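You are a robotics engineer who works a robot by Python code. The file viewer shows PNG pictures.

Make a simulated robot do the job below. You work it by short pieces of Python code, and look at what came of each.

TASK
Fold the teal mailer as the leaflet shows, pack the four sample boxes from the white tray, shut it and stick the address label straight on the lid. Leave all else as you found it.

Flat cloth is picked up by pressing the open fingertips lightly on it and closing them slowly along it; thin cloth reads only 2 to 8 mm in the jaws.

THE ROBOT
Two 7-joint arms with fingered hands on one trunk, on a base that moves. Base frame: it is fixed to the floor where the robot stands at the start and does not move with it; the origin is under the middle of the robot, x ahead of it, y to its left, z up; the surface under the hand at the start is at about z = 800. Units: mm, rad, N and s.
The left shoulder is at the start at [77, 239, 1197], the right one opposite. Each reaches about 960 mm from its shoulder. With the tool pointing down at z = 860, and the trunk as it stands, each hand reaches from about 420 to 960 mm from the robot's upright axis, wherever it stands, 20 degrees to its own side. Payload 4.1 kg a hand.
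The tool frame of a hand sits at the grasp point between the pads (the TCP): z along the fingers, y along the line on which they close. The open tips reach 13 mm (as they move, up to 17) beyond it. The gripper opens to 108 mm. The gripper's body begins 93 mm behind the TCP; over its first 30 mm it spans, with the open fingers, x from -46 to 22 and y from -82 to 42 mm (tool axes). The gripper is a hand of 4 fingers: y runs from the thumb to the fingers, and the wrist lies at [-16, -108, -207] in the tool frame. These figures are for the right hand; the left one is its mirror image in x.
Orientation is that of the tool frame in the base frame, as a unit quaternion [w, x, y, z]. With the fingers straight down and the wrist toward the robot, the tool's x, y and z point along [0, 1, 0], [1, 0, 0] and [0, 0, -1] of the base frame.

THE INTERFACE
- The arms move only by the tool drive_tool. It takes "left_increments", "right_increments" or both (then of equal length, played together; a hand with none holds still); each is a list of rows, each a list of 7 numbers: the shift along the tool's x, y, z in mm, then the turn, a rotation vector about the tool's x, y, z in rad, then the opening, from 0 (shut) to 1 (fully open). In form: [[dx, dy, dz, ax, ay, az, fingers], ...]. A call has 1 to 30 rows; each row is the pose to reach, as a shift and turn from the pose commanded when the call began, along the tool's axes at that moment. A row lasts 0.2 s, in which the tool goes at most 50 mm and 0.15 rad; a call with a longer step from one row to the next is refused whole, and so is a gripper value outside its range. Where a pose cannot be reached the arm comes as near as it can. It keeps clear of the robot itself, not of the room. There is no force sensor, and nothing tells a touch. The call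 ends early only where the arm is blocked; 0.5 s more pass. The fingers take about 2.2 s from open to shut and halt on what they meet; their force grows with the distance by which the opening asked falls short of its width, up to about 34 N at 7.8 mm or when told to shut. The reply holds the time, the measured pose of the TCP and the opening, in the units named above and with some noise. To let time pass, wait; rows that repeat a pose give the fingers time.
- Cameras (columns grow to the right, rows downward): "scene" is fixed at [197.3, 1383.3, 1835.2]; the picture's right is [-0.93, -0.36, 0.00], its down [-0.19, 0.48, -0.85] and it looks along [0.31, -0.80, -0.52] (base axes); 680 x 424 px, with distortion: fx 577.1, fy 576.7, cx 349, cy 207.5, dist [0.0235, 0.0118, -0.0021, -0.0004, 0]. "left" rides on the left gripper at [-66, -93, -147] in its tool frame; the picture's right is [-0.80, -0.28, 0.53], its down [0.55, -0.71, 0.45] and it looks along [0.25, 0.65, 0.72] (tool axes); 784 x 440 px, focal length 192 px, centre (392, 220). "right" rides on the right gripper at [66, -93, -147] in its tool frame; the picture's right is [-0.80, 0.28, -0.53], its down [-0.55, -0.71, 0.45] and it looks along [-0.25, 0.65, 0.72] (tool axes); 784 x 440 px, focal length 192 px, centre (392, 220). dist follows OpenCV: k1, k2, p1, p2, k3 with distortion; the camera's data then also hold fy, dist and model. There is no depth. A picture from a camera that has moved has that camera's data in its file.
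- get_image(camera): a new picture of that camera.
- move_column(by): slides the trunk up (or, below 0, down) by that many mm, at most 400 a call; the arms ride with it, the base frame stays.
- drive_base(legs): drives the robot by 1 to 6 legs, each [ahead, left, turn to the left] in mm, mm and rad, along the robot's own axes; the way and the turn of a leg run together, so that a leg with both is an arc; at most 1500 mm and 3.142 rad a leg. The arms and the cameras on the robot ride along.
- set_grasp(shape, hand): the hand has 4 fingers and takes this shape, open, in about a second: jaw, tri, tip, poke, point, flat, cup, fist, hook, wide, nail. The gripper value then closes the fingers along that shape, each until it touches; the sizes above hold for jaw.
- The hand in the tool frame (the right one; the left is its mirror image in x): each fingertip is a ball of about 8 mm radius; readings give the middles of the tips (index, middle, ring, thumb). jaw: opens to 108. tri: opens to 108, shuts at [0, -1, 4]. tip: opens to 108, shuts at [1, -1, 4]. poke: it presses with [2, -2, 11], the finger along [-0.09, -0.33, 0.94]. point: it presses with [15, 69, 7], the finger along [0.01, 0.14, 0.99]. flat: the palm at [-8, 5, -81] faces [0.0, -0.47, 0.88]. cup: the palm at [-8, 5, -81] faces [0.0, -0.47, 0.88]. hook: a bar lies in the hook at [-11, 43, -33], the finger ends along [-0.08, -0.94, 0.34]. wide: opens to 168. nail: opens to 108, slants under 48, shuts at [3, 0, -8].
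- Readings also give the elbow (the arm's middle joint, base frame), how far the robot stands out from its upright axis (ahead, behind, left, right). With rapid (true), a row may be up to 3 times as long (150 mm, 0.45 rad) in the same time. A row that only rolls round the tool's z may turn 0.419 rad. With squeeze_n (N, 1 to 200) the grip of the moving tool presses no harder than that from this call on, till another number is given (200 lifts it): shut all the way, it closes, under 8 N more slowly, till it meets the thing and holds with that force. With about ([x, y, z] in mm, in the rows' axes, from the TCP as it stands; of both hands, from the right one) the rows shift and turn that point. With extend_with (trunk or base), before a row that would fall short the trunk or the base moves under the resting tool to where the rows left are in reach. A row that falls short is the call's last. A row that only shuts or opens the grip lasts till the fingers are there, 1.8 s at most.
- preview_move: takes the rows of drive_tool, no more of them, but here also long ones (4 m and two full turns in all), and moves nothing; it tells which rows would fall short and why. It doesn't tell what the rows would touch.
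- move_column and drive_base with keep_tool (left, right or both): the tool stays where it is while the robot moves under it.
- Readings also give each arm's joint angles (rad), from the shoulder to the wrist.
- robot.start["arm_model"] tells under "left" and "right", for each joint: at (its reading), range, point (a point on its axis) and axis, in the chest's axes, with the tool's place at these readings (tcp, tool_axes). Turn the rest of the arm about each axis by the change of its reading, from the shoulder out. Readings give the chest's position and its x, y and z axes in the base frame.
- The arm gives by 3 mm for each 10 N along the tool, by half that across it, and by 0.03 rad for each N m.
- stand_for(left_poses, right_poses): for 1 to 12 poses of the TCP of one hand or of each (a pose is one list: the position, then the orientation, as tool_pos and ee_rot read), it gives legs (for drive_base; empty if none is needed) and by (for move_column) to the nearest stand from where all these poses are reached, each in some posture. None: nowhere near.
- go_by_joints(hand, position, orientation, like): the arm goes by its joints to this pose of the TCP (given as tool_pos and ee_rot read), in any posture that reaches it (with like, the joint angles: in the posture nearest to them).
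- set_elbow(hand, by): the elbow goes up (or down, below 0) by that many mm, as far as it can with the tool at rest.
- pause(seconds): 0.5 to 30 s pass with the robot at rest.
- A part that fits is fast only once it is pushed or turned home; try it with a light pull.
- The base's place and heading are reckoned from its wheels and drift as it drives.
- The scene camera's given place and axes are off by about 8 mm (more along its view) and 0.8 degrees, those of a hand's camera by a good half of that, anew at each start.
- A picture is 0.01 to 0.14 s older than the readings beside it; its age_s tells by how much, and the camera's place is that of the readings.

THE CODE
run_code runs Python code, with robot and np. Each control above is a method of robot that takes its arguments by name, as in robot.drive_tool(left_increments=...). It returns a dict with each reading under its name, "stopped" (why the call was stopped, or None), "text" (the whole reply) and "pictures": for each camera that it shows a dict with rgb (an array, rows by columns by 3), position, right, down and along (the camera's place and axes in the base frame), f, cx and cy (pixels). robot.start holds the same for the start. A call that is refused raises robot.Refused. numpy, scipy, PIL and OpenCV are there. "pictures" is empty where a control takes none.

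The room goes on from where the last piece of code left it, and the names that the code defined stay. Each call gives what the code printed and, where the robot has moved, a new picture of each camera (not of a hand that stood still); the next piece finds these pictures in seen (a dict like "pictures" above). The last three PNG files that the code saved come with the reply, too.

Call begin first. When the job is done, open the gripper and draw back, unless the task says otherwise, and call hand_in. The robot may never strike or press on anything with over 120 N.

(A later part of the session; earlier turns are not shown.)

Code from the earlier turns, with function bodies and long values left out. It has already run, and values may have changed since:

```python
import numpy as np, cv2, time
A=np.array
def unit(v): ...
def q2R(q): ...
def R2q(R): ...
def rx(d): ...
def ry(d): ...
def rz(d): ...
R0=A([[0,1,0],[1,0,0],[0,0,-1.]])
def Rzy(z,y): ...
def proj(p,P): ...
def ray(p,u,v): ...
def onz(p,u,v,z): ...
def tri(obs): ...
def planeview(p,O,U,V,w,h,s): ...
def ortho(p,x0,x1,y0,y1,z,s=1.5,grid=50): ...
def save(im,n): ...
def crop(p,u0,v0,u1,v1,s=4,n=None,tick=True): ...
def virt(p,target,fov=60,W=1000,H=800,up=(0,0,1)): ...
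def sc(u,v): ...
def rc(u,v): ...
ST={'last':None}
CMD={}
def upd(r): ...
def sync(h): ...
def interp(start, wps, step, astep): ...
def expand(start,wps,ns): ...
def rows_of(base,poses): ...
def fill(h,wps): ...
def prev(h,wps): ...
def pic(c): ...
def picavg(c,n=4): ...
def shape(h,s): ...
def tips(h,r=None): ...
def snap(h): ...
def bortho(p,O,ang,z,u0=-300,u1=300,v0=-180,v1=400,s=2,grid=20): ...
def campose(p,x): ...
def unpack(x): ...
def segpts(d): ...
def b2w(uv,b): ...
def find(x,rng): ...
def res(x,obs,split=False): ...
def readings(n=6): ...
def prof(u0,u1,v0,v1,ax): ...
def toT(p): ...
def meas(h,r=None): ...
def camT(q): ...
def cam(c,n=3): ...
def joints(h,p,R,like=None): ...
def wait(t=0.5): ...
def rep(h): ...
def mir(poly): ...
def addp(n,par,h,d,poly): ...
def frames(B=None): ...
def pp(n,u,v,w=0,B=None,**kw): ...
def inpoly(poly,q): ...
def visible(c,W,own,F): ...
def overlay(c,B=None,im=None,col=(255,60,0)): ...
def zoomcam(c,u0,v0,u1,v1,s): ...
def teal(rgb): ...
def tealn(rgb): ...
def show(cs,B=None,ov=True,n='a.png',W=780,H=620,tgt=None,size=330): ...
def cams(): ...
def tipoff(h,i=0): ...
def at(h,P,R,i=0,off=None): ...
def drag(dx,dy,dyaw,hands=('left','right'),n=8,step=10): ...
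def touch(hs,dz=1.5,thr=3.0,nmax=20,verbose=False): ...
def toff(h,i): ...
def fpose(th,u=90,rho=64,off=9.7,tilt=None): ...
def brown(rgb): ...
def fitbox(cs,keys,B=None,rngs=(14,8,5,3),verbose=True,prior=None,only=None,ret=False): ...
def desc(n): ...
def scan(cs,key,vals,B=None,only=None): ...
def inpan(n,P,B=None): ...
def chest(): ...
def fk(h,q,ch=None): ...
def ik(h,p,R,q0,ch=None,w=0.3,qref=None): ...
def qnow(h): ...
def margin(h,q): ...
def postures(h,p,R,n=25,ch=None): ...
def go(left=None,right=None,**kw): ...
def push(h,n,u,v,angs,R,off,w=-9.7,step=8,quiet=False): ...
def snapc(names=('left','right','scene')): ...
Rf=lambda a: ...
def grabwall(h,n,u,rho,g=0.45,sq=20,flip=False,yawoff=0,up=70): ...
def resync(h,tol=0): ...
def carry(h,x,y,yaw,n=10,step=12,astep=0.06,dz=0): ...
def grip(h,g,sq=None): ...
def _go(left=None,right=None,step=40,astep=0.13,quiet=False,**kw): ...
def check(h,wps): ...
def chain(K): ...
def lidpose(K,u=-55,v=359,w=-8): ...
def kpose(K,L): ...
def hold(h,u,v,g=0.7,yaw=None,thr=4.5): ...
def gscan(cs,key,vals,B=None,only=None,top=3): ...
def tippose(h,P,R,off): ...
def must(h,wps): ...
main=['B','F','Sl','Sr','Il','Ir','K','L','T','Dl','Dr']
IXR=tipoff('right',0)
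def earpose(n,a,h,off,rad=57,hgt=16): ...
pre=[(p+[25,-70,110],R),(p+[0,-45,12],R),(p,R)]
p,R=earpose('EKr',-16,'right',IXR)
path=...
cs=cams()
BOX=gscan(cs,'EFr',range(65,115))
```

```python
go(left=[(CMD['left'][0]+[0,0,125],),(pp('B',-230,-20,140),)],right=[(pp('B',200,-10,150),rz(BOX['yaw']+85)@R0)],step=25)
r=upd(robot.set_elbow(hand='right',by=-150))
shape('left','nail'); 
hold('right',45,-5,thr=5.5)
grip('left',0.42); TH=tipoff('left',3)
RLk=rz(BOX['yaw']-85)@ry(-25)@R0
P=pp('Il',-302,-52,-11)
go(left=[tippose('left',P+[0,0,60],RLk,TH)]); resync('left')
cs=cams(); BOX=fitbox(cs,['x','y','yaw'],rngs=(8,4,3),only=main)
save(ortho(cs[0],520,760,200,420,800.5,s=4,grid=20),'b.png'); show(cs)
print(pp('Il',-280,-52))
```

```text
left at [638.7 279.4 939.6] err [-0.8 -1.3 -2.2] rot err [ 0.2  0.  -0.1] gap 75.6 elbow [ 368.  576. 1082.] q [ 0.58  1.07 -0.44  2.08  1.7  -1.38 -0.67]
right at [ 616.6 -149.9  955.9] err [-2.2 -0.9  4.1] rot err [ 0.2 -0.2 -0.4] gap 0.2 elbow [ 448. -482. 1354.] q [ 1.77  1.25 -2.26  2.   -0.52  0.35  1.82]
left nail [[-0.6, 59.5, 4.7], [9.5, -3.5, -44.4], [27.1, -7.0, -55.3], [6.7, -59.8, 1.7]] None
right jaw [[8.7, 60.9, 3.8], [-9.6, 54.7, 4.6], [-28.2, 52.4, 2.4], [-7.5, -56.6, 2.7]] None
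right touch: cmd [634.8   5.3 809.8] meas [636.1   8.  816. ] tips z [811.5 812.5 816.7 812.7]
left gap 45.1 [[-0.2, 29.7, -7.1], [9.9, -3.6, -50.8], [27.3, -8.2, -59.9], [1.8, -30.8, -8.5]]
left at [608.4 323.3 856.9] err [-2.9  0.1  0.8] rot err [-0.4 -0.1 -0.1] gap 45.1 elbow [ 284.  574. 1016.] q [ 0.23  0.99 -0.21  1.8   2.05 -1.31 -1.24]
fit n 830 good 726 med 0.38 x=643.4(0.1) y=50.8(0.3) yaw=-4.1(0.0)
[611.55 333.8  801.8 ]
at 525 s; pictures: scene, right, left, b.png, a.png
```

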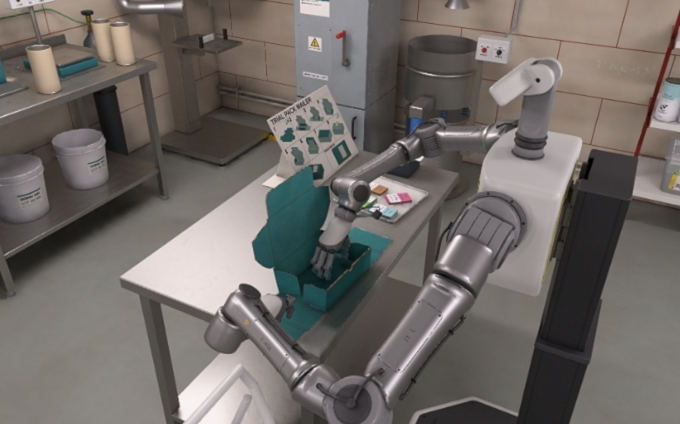

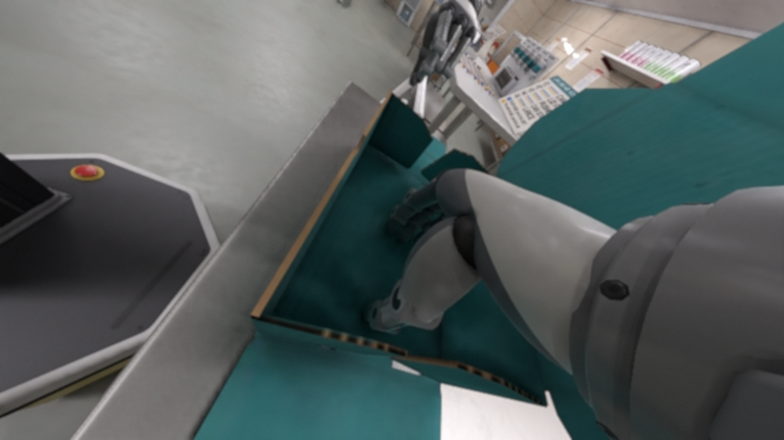

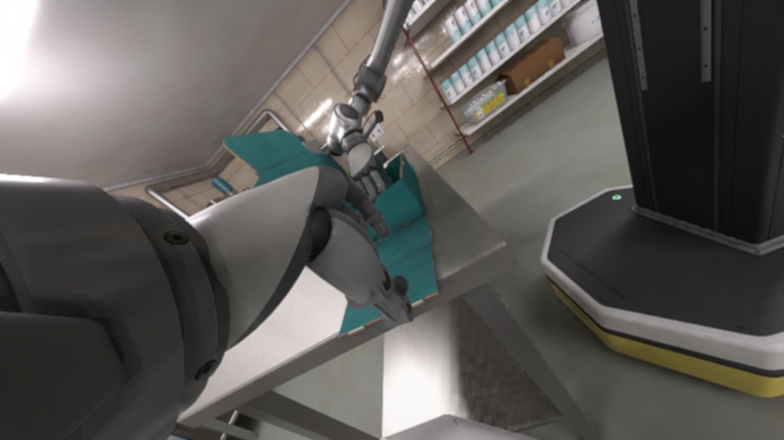

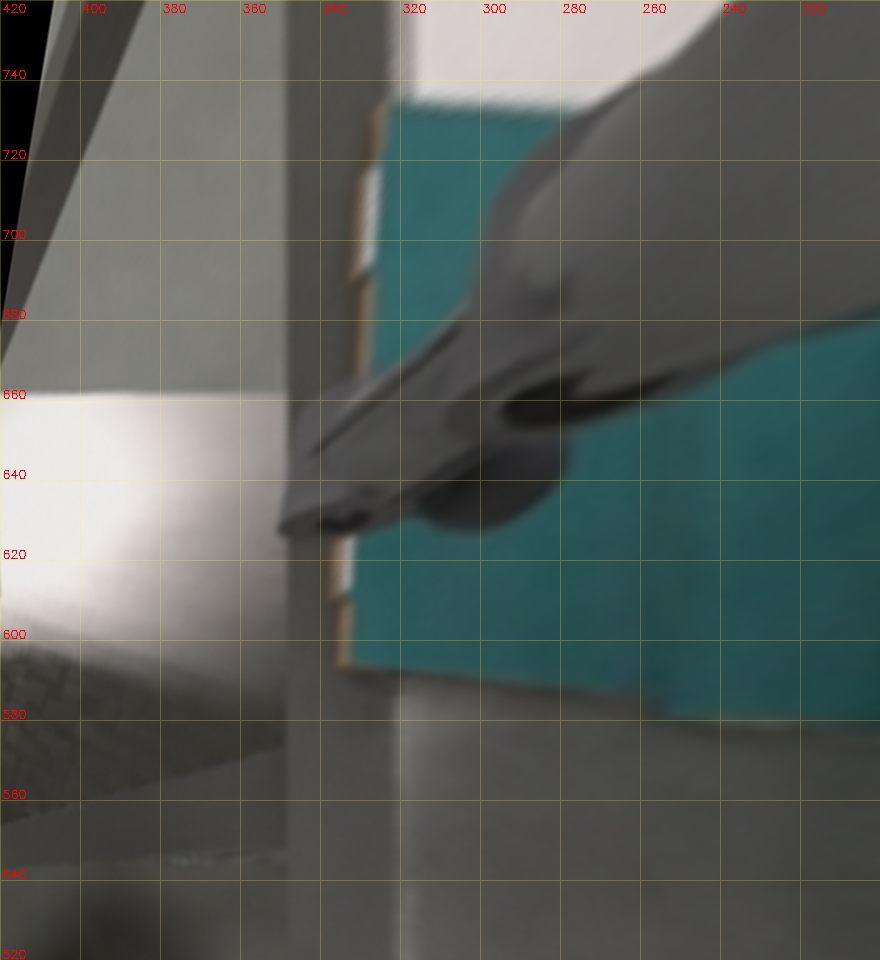

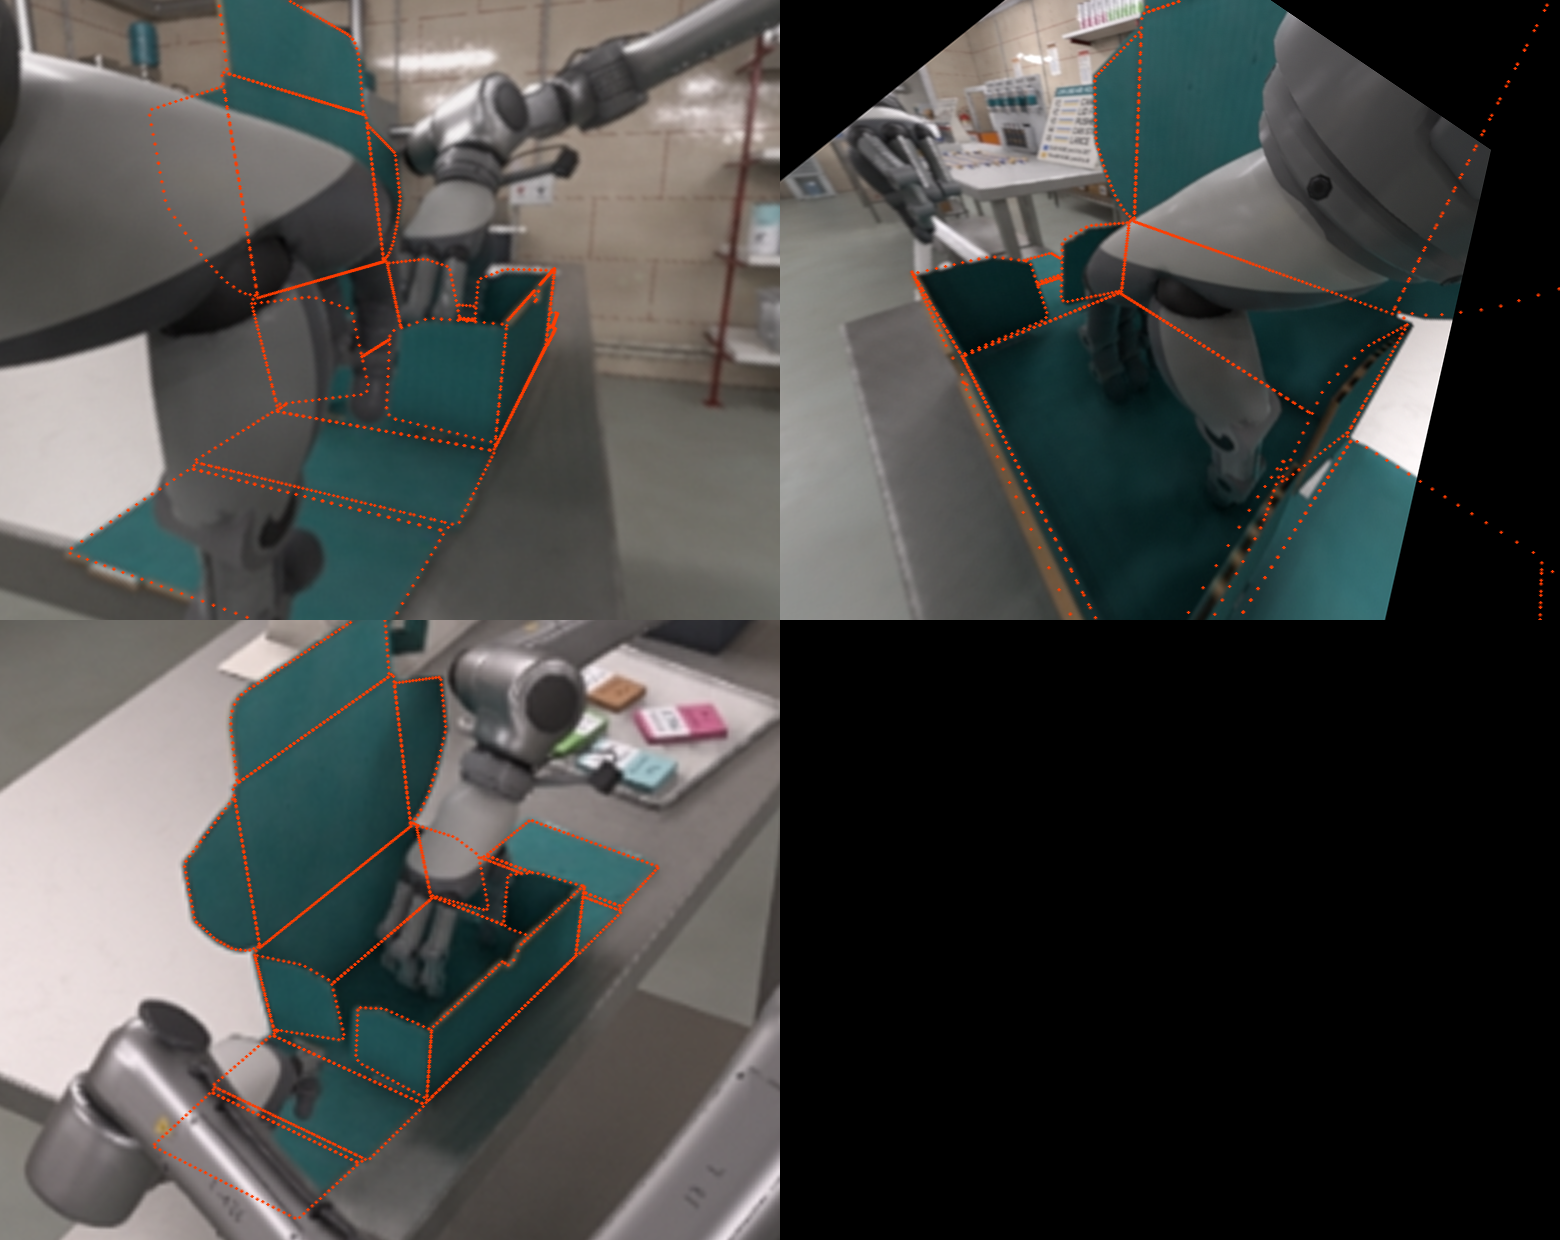

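```python
x_=pp('Il',-280,-50)[0]
go(left=[tippose('left',[x_,354,790.5],RLk,TH)],step=15); print(tips('left')[3]); resync('left')
go(left=[tippose('left',[x_,329.5,790.5],RLk,TH)],step=5); print(tips('left')[3])
go(left=[tippose('left',[x_,328.5,797],RLk,TH),tippose('left',[x_,325,805],RLk,TH),tippose('left',[x_,321,815],RLk,TH)],step=4); print(tips('left')[3])
cs=snapc(); BOX.update(Sl=7,Ml=1,Il=1); BOX=fitbox(cs,['Sl'],rngs=(10,5,3),only=desc('Sl')); show(cs,tgt=pp('B',-200,-20,20),size=150)
```

```text
left at [613.3 322.4 796.3] err [ 1.  -0.1  0.5] rot err [ 0.3  0.2 -0.1] gap 45.1 elbow [289. 555. 991.] q [ 0.24  0.91 -0.27  1.68  1.98 -1.32 -1.34]
[614.61 353.92 791.12]
left at [611.9 299.2 795.1] err [-0.4  1.2 -0.7] rot err [ 0.3  0.2 -0.1] gap 45.1 elbow [290. 550. 983.] q [ 0.24  0.89 -0.29  1.73  1.94 -1.28 -1.3 ]
[613.22 330.75 789.92]
left at [611.8 289.1 820.7] err [-0.4 -0.3  0.4] rot err [ 0.3  0.2 -0.1] gap 45.3 elbow [292. 556. 992.] q [ 0.24  0.91 -0.28  1.8   1.94 -1.27 -1.23]
[613.17 320.69 815.52]
fit n 134 good 100 med 0.71 Sl=6.8(0.1)
at 530 s; pictures: scene, left, a.png
```

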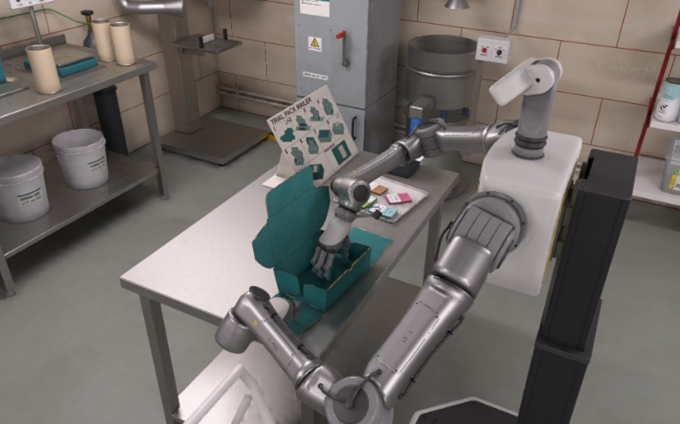

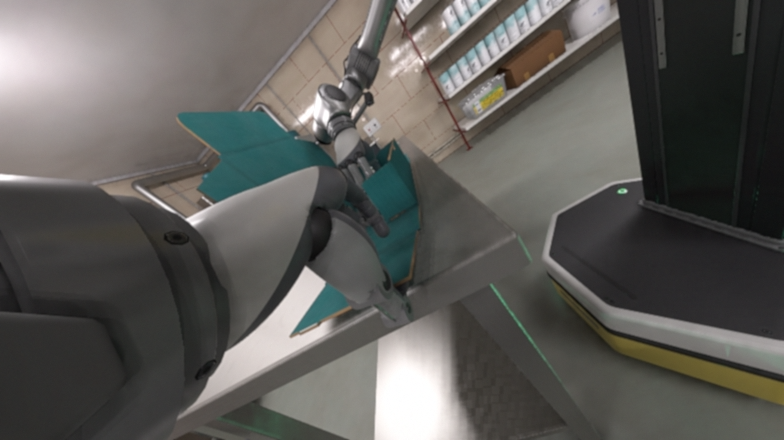

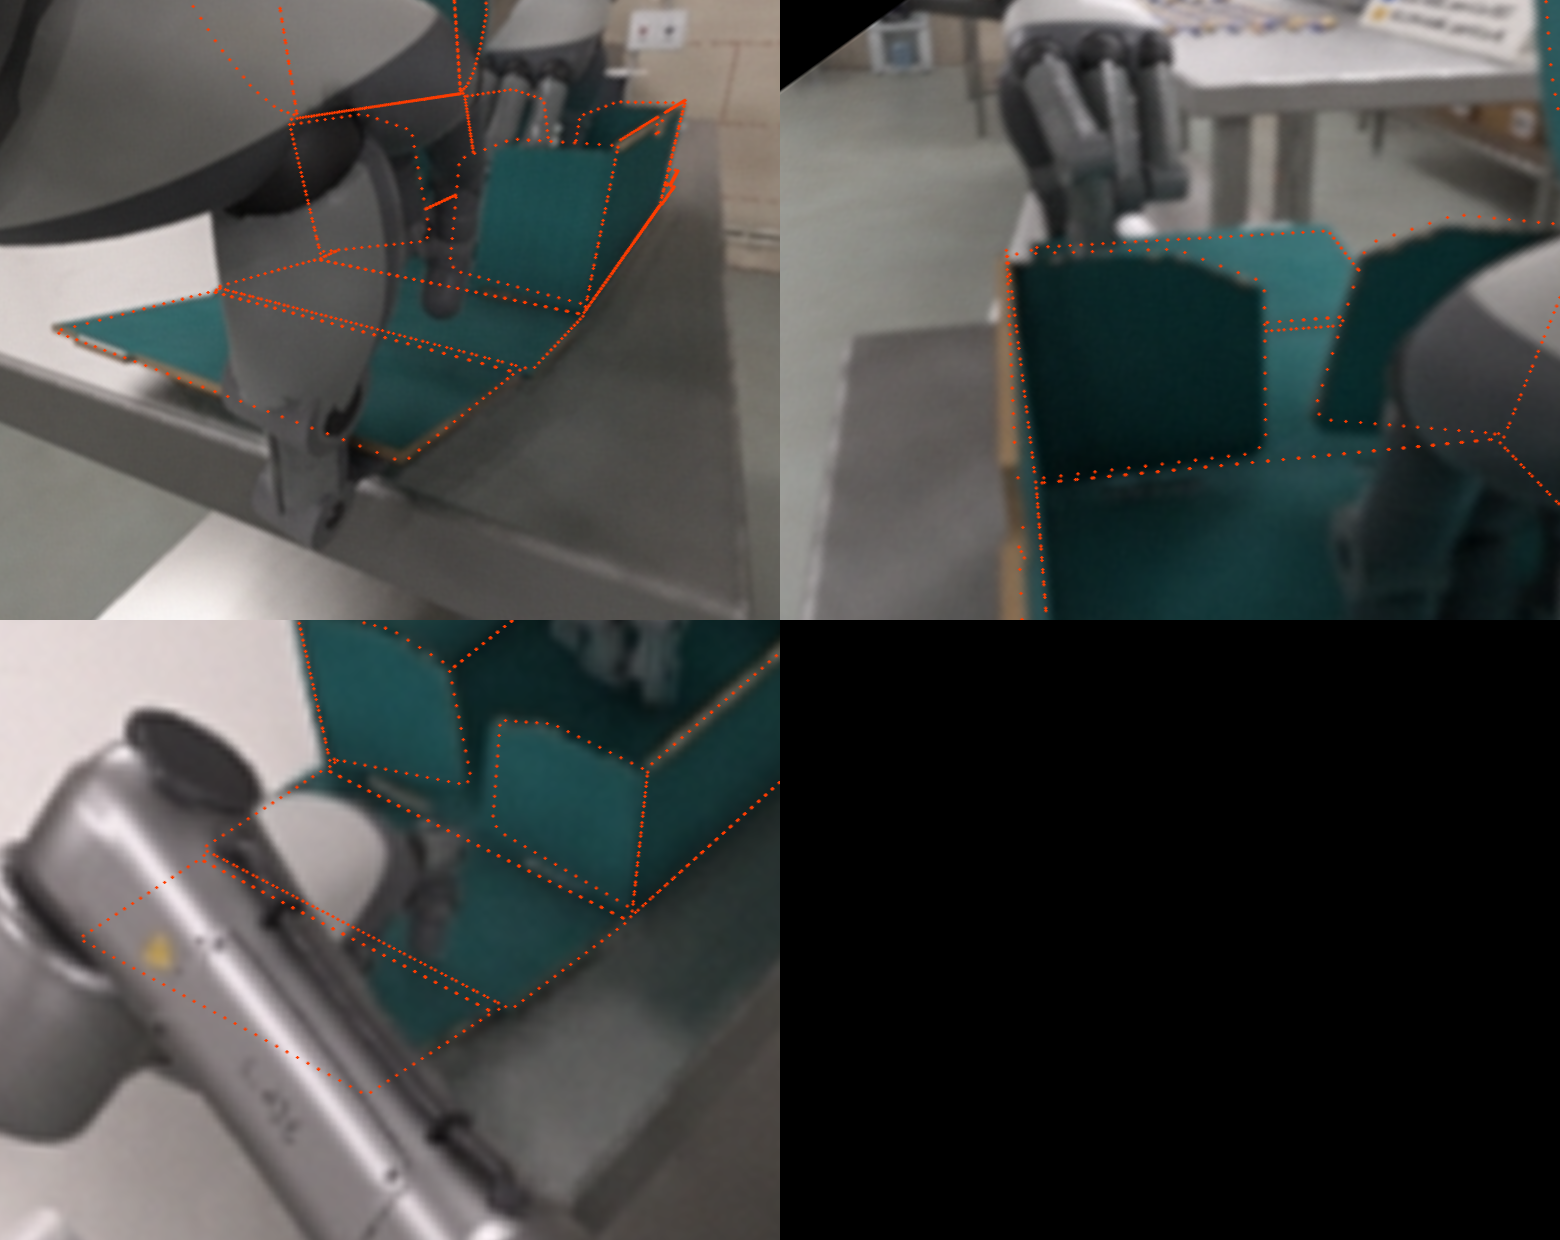

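```python
def sidepose(s,S,M,I,v,h,off,rho=62,w=-9):
    sg=1 if s=='r' else -1
    P=pp('I'+s,sg*(204.8+rho),v,w,**{'S'+s:S,'M'+s:M,'I'+s:I}); a=S+M+I
    R=rz(BOX['yaw']+sg*85)@ry(-25+22*np.clip(a/110,0,1))@R0
    return at(h,P,R,off=off),R
path=[sidepose('l',S,S*.12,S*.12,-50+30*min(1,S/60),'left',TH) for S in range(10,89,6)]
must('left',path); go(left=path,step=12)
cs=snapc(); BOX.update(Sl=88,Ml=10,Il=10)
BOX=fitbox(cs,['x','y','yaw'],rngs=(8,4,3),only=['B','F','Sr','Ir','K'])
BOX=fitbox(cs,['Sl','Il'],rngs=(14,8,5,3),only=desc('Sl')); print(inpan('Il',tips('left')[3])); show(cs,tgt=pp('B',-120,0,80),size=170)
```

```text
left at [630.4 130.1 939.4] err [ 0.4 -0.8 -1.6] rot err [ 0.2 -0.4  0.2] gap 45.3 elbow [ 432.  503. 1044.] q [ 0.71  0.83 -0.63  2.17  1.46 -1.31 -0.36]
fit n 485 good 266 med 1.03 x=643.2(0.1) y=51.0(0.3) yaw=-4.4(0.1)
fit n 119 good 98 med 0.4 Sl=90.0(0.3) Il=8.2(0.7)
[[-264.92  -20.14   -9.27]]
at 536 s; pictures: scene, left, a.png
```

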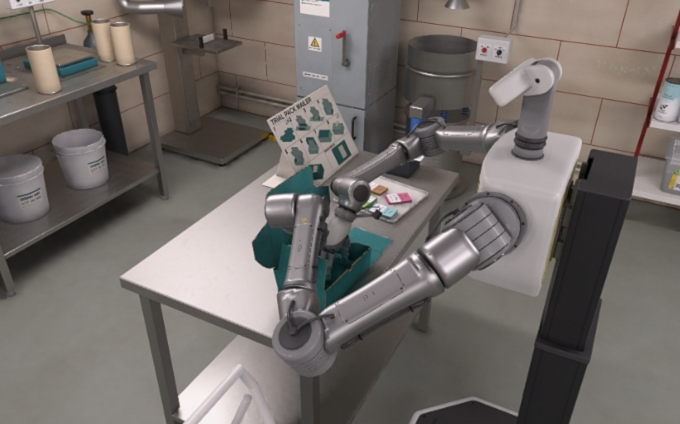

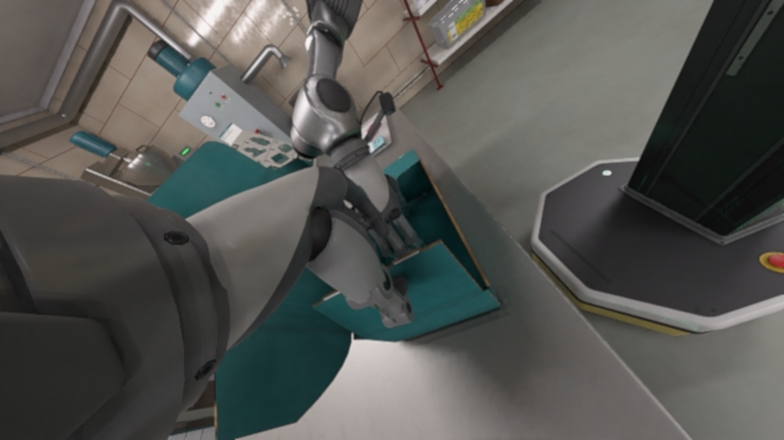

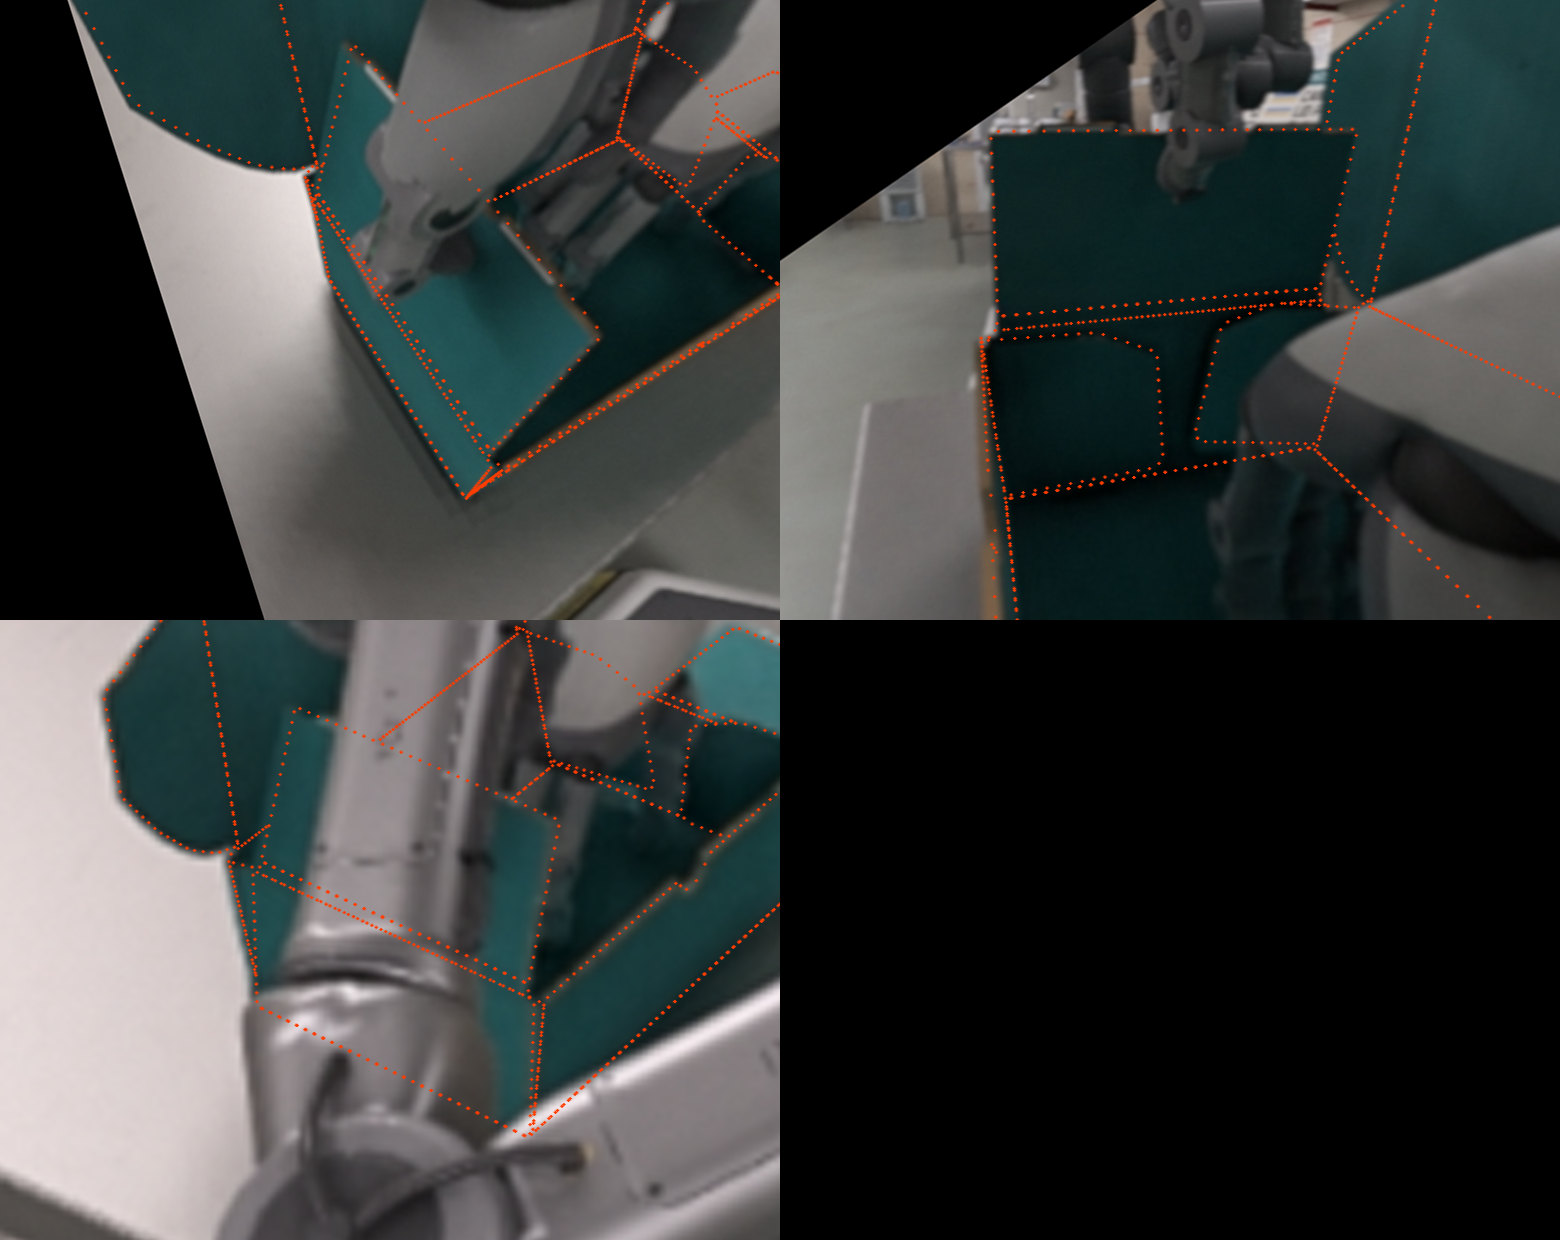

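```python
go(left=[sidepose('l',S,S*.12,S*.12,-20,'left',TH) for S in range(82,45,-6)],step=14)
cs=snapc(); BOX.update(Sl=58,Ml=1,Il=1); BOX=fitbox(cs,['Sl','Il'],rngs=(20,12,6,3),only=desc('Sl')); print(inpan('Il',tips('left')[[0,3]]))
d_=pp('Il',-280,0)-pp('Il',-230,0)
go(left=[(CMD['left'][0]+d_*1.0,),(CMD['left'][0]+d_*1.0+[0,110,10],)],step=15)
shape('left','jaw'); grip('left',1.0); resync('left')
cs=cams(); BOX=fitbox(cs,['Sl','Il'],rngs=(12,6,3),only=desc('Sl')); show(cs,tgt=pp('B',-120,0,80),size=170)
# finger tips against opening
TAB={}
for g in (0.85,0.7,0.55,0.4,0.25,0.12,0.0):
    grip('left',g,sq=200); TAB[g]=A(ST['last']['left_fingertips'])
grip('left',1.0); TAB[1.0]=A(ST['last']['left_fingertips'])
```

```text
left at [639.8 239.3 908.1] err [ 1.  -0.5 -1.1] rot err [0.2 0.1 0.1] gap 45.8 elbow [ 354.  557. 1039.] q [ 0.48  0.98 -0.4   2.01  1.78 -1.24 -0.81]
fit n 113 good 68 med 0.86 Sl=55.0(0.7) Il=1.2(1.5)
[[-242.9   -15.69   34.41]
 [-264.3   -19.    -22.13]]
left at [640.9 376.9 964.6] err [0.1 0.1 3.4] rot err [0.1 0.1 0.2] gap 45.8 elbow [ 321.  604. 1090.] q [ 0.42  1.16 -0.18  1.82  2.05 -1.44 -1.04]
left jaw [[-8.5, 59.5, 3.8], [9.9, 54.5, 3.9], [29.7, 55.9, 1.1], [6.7, -60.1, 1.5]] None
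left gap 103.3 [[-8.4, 61.9, 4.0], [10.6, 61.3, 4.7], [28.4, 61.7, 0.2], [7.2, -61.2, 2.0]]
fit n 162 good 117 med 0.84 Sl=54.7(0.9) Il=-0.1(2.1)
left gap 91.9 [[-8.9, 54.4, 3.9], [10.1, 53.1, 3.5], [27.3, 53.7, 0.2], [6.4, -54.3, 3.1]]
left gap 75.9 [[-8.4, 45.2, 4.2], [9.7, 45.2, 4.0], [28.1, 45.6, -0.1], [5.4, -45.3, 3.9]]
left gap 59.3 [[-8.6, 37.2, 4.4], [10.4, 36.5, 4.0], [28.2, 38.0, 0.1], [4.1, -37.9, 3.2]]
left gap 44.6 [[-9.4, 29.0, 4.4], [10.2, 28.5, 4.1], [27.1, 30.7, -0.4], [1.4, -30.5, 3.3]]
left gap 26.4 [[-9.1, 20.7, 3.7], [9.4, 21.0, 3.8], [27.0, 22.1, 0.1], [0.8, -21.9, 3.8]]
left gap 11.4 [[-7.7, 14.3, 4.3], [8.9, 13.8, 3.5], [26.9, 13.5, 0.5], [-0.2, -15.3, 3.1]]
left gap 0.0 [[-10.9, 6.9, 4.6], [10.9, -8.5, -1.8], [27.7, 3.7, -0.2], [-2.8, 3.2, -0.1]]
left gap 104.4 [[-9.4, 61.7, 4.1], [9.5, 61.9, 4.5], [28.0, 62.6, -0.3], [7.0, -61.3, 1.8]]
at 559 s; pictures: scene, left, a.png
```

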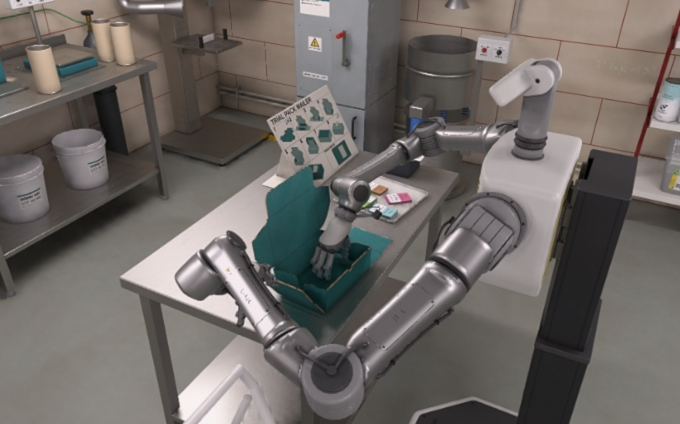

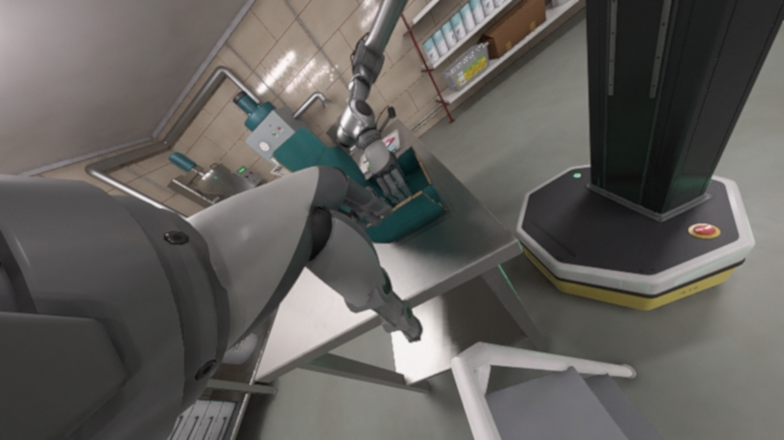

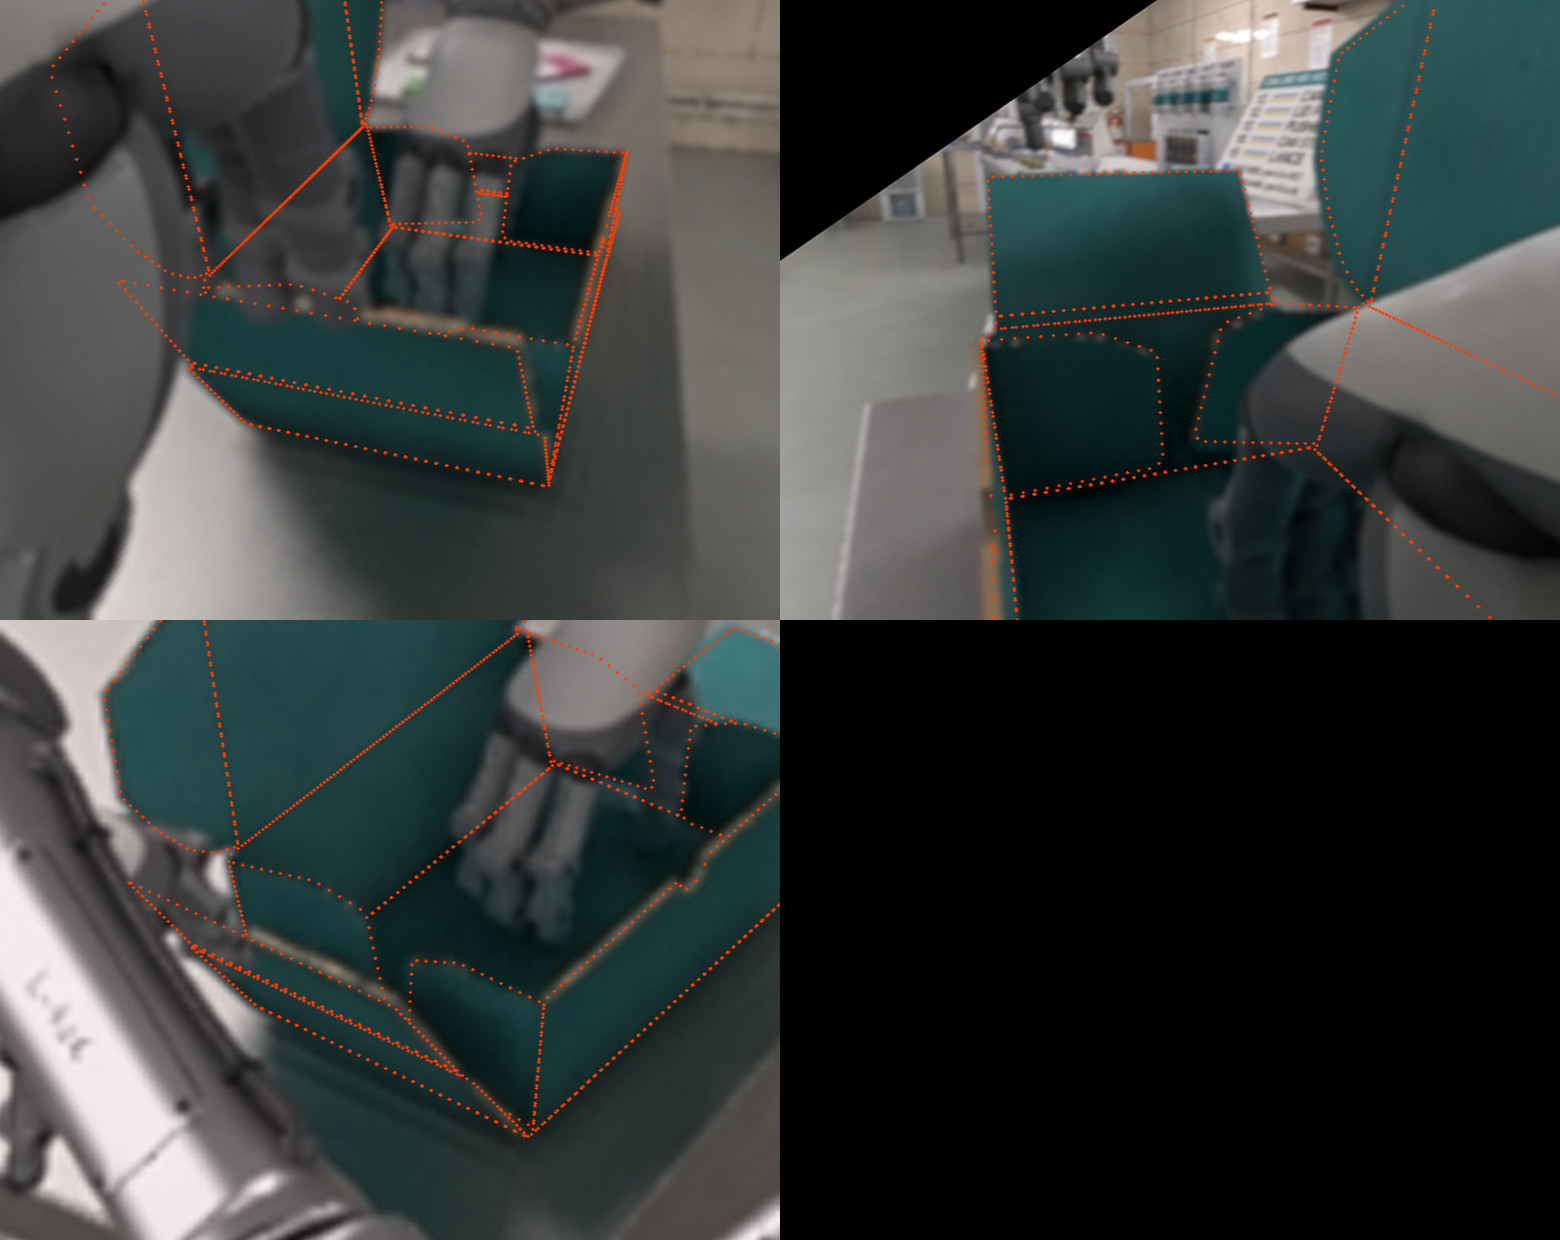

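```python
def rollpose(s,S,beta,v=-12,dT=-9.6):
    sg=1 if s=='r' else -1; yawR=rz(BOX['yaw']+sg*90); inw=yawR[:,0]
    rho=np.interp(beta,[90,180],[60,45])
    Pf=pp('I'+s,sg*(204.8+rho),v,-9.3,**{'S'+s:S,'M'+s:beta/2,'I'+s:beta/2})
    if beta<=90:
        tilt=32.4; g=0.67; half=7.3+54.7*g
    else:
        wT=np.interp(beta,[90,120,150,180],[45,42,36,33]); Pt=pp('B',sg*(120.2-dT),v,wT)
        dv=Pf-Pt; tilt=np.degrees(np.arctan2(dv[2],dv@inw)); half=np.linalg.norm(dv)/2; g=(half-7.3)/54.7
    R=yawR@ry(-tilt)@R0
    return (Pf-R@A([0,half,4.]),R,float(g))
grip('left',0.67)
p,R,g=rollpose('l',44,0)
pathA=[rollpose('l',S,20*max(0,(S-55)/35)) for S in range(50,91,5)]
pathB=[rollpose('l',90,b_) for b_ in range(28,85,8)]
pathC=[rollpose('l',90,b_) for b_ in range(90,181,5)]
print([(np.round(q[0]),round(q[2],2)) for q in pathC[::3]])
must('left',[(p+[0,40,0],R),(p,R)]+pathA[::2]+pathB[::2]+pathC[::2])
go(left=[(p+[0,40,10],R)],step=20); resync('left'); go(left=[(p,R)],step=15)
go(left=pathA+pathB,step=10)
print(ST['last']['left_fingertips'])
cs=snapc(); BOX.update(Sl=90,Ml=42,Il=42)
BOX=fitbox(cs,['x','y','yaw'],rngs=(8,4,3),only=['B','F','Sr','Ir'])
BOX=fitbox(cs,['K','L'],rngs=(20,10,4,3),only=['K','L','T','Dl','Dr'])
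show(cs,tgt=pp('B',-90,0,70),size=140)
```

```text
left gap 73.6 [[-7.8, 43.5, 4.8], [9.4, 44.2, 2.9], [27.9, 45.1, 0.5], [4.7, -44.8, 2.9]]
[(array([639., 147., 874.]), 0.67), (array([639., 147., 865.]), 0.59), (array([639., 149., 858.]), 0.51), (array([639., 153., 850.]), 0.42), (array([639., 158., 844.]), 0.31), (array([640., 163., 841.]), 0.21), (array([640., 169., 839.]), 0.1)]
left at [655.4 359.7 882.3] err [ 3.3 -1.4 -3.1] rot err [-0.  -0.2 -0.2] gap 73.6 elbow [ 343.  554. 1018.] q [ 0.41  0.93 -0.18  1.46  2.17 -1.59 -1.39]
left at [649.8 321.4 876.1] err [-2.3  0.3  0.7] rot err [ 0.2 -0.1  0.2] gap 73.6 elbow [ 334.  550. 1007.] q [ 0.39  0.91 -0.21  1.56  2.15 -1.49 -1.33]
left at [636.6 148.9 880.2] err [-2.   0.7  0.1] rot err [-0.2 -0.1  0.2] gap 74.5 elbow [359. 507. 972.] q [ 0.43  0.77 -0.4   1.87  1.93 -1.17 -1.05]
[[-8.9, 44.3, 5.6], [10.3, 44.9, 3.9], [27.9, 45.1, 0.5], [4.7, -44.8, 2.9]]
fit n 380 good 341 med 0.52 x=643.1(0.1) y=53.0(0.2) yaw=-4.3(0.1)
fit n 295 good 256 med 0.53 K=78.4(0.3) L=4.7(0.4)
at 569 s; pictures: scene, left, a.png
```

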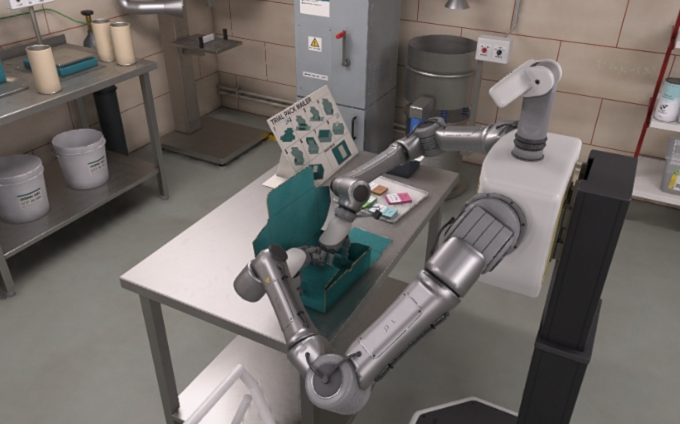

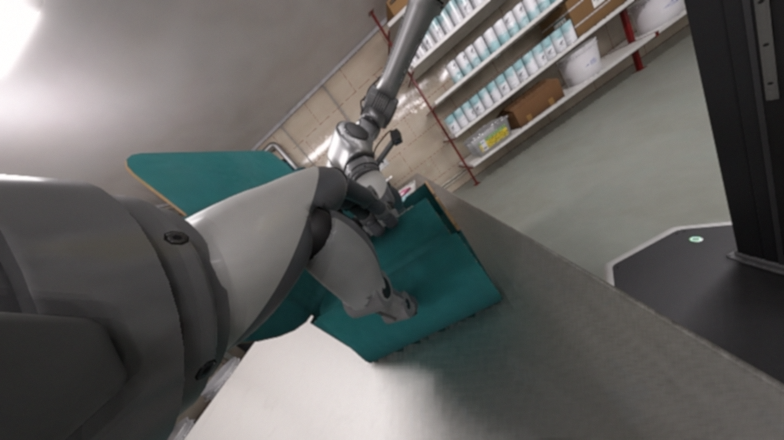

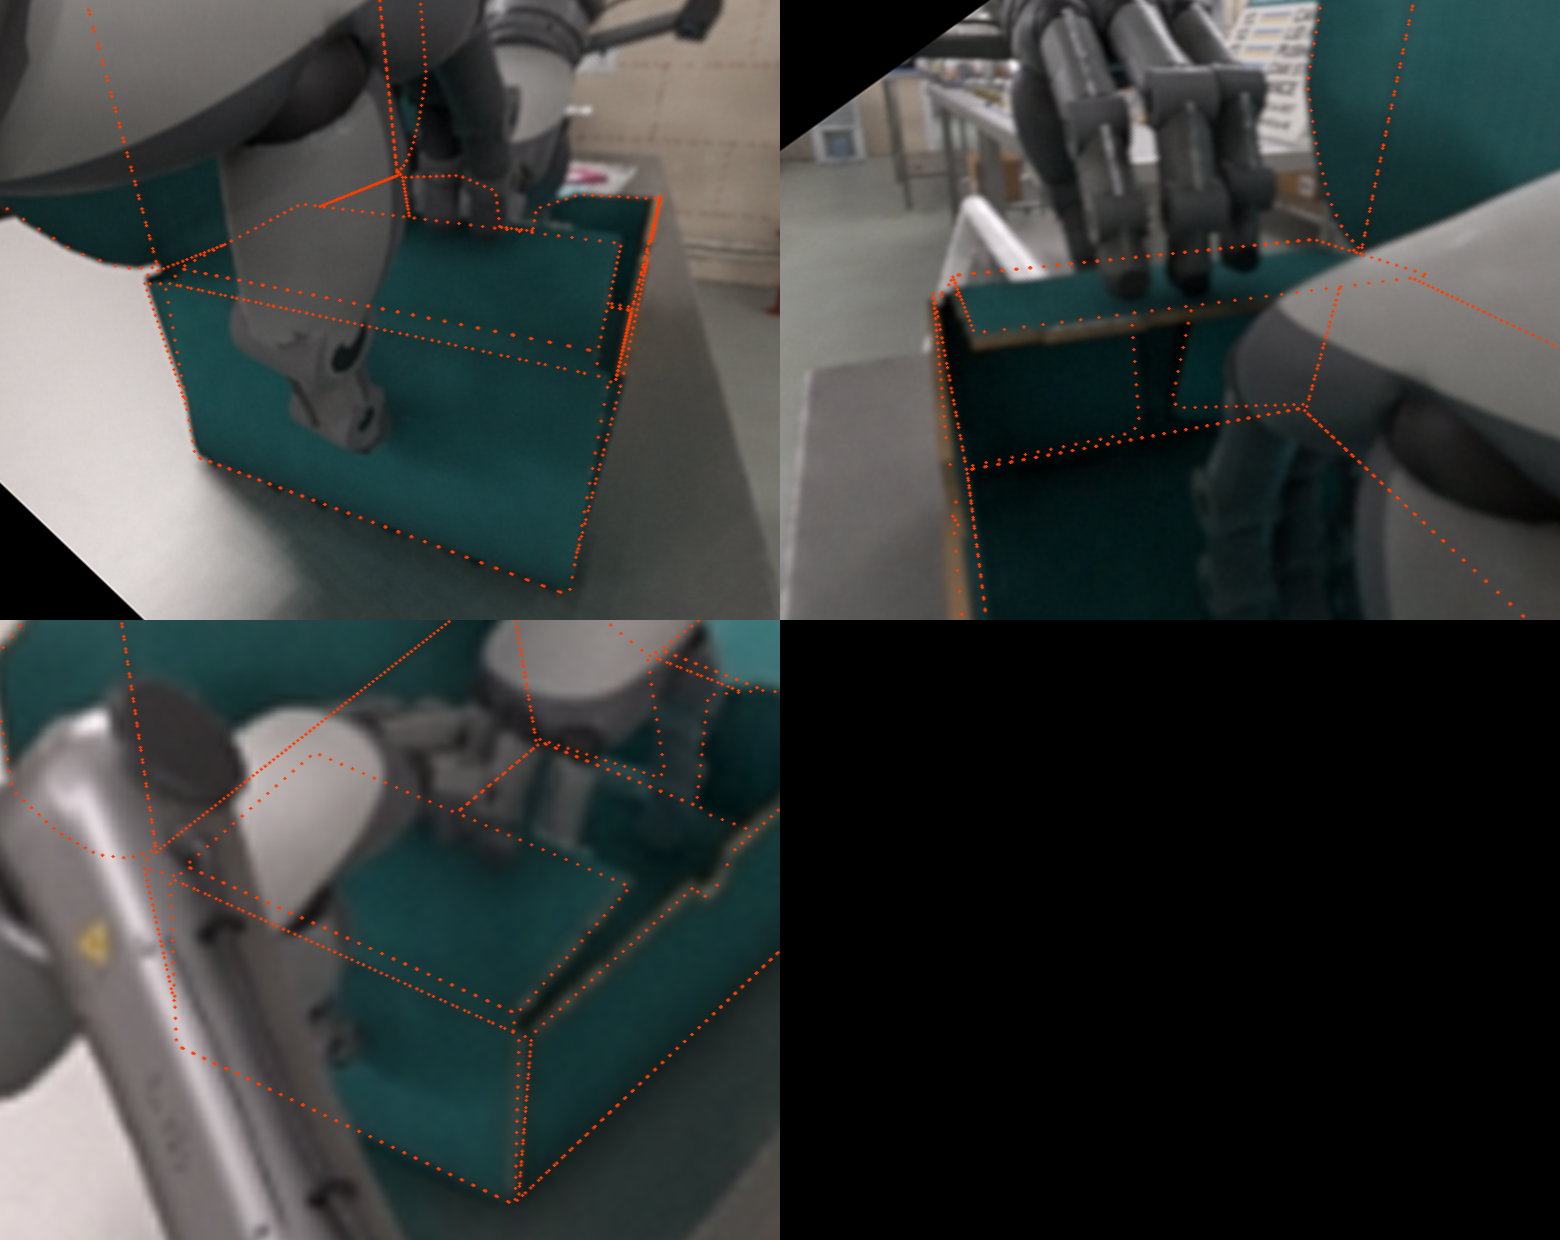

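```python
def rollstat(h,s):
    T_=inpan('B',tips(h)); sg=1 if s=='r' else -1
    print('d,w of tips',[(round(120.2-sg*t[0],1),round(t[2],1)) for t in T_],'gap',ST['last'][h+'_finger_gap'],'asked',round(108*CMD[h][2],1))
go(left=[rollpose('l',90,b_) for b_ in range(88,131,3)],step=5); wait(0.5); rollstat('left','l')
cs=snapc(); BOX.update(Sl=90,Ml=65,Il=65)
BOX=fitbox(cs,['K','L'],rngs=(20,10,4,3),only=['K','L','T','Dl','Dr'])
show(cs,tgt=pp('B',-90,0,60),size=140)
```

```text
left at [637.4 151.5 856.2] err [-1.2 -1.7  3.6] rot err [-0.4 -0.3 -0. ] gap 51.4 elbow [ 390.  511. 1001.] q [ 0.54  0.81 -0.59  1.98  1.62 -1.19 -0.79]
d,w of tips [(np.float64(56.4), np.float64(58.1)), (np.float64(58.4), np.float64(58.5)), (np.float64(53.2), np.float64(60.9)), (np.float64(-4.8), np.float64(46.2))] gap 51.4 asked 48.4
fit n 298 good 256 med 0.49 K=79.1(0.3) L=4.6(0.5)
at 573 s; pictures: scene, left, a.png
```

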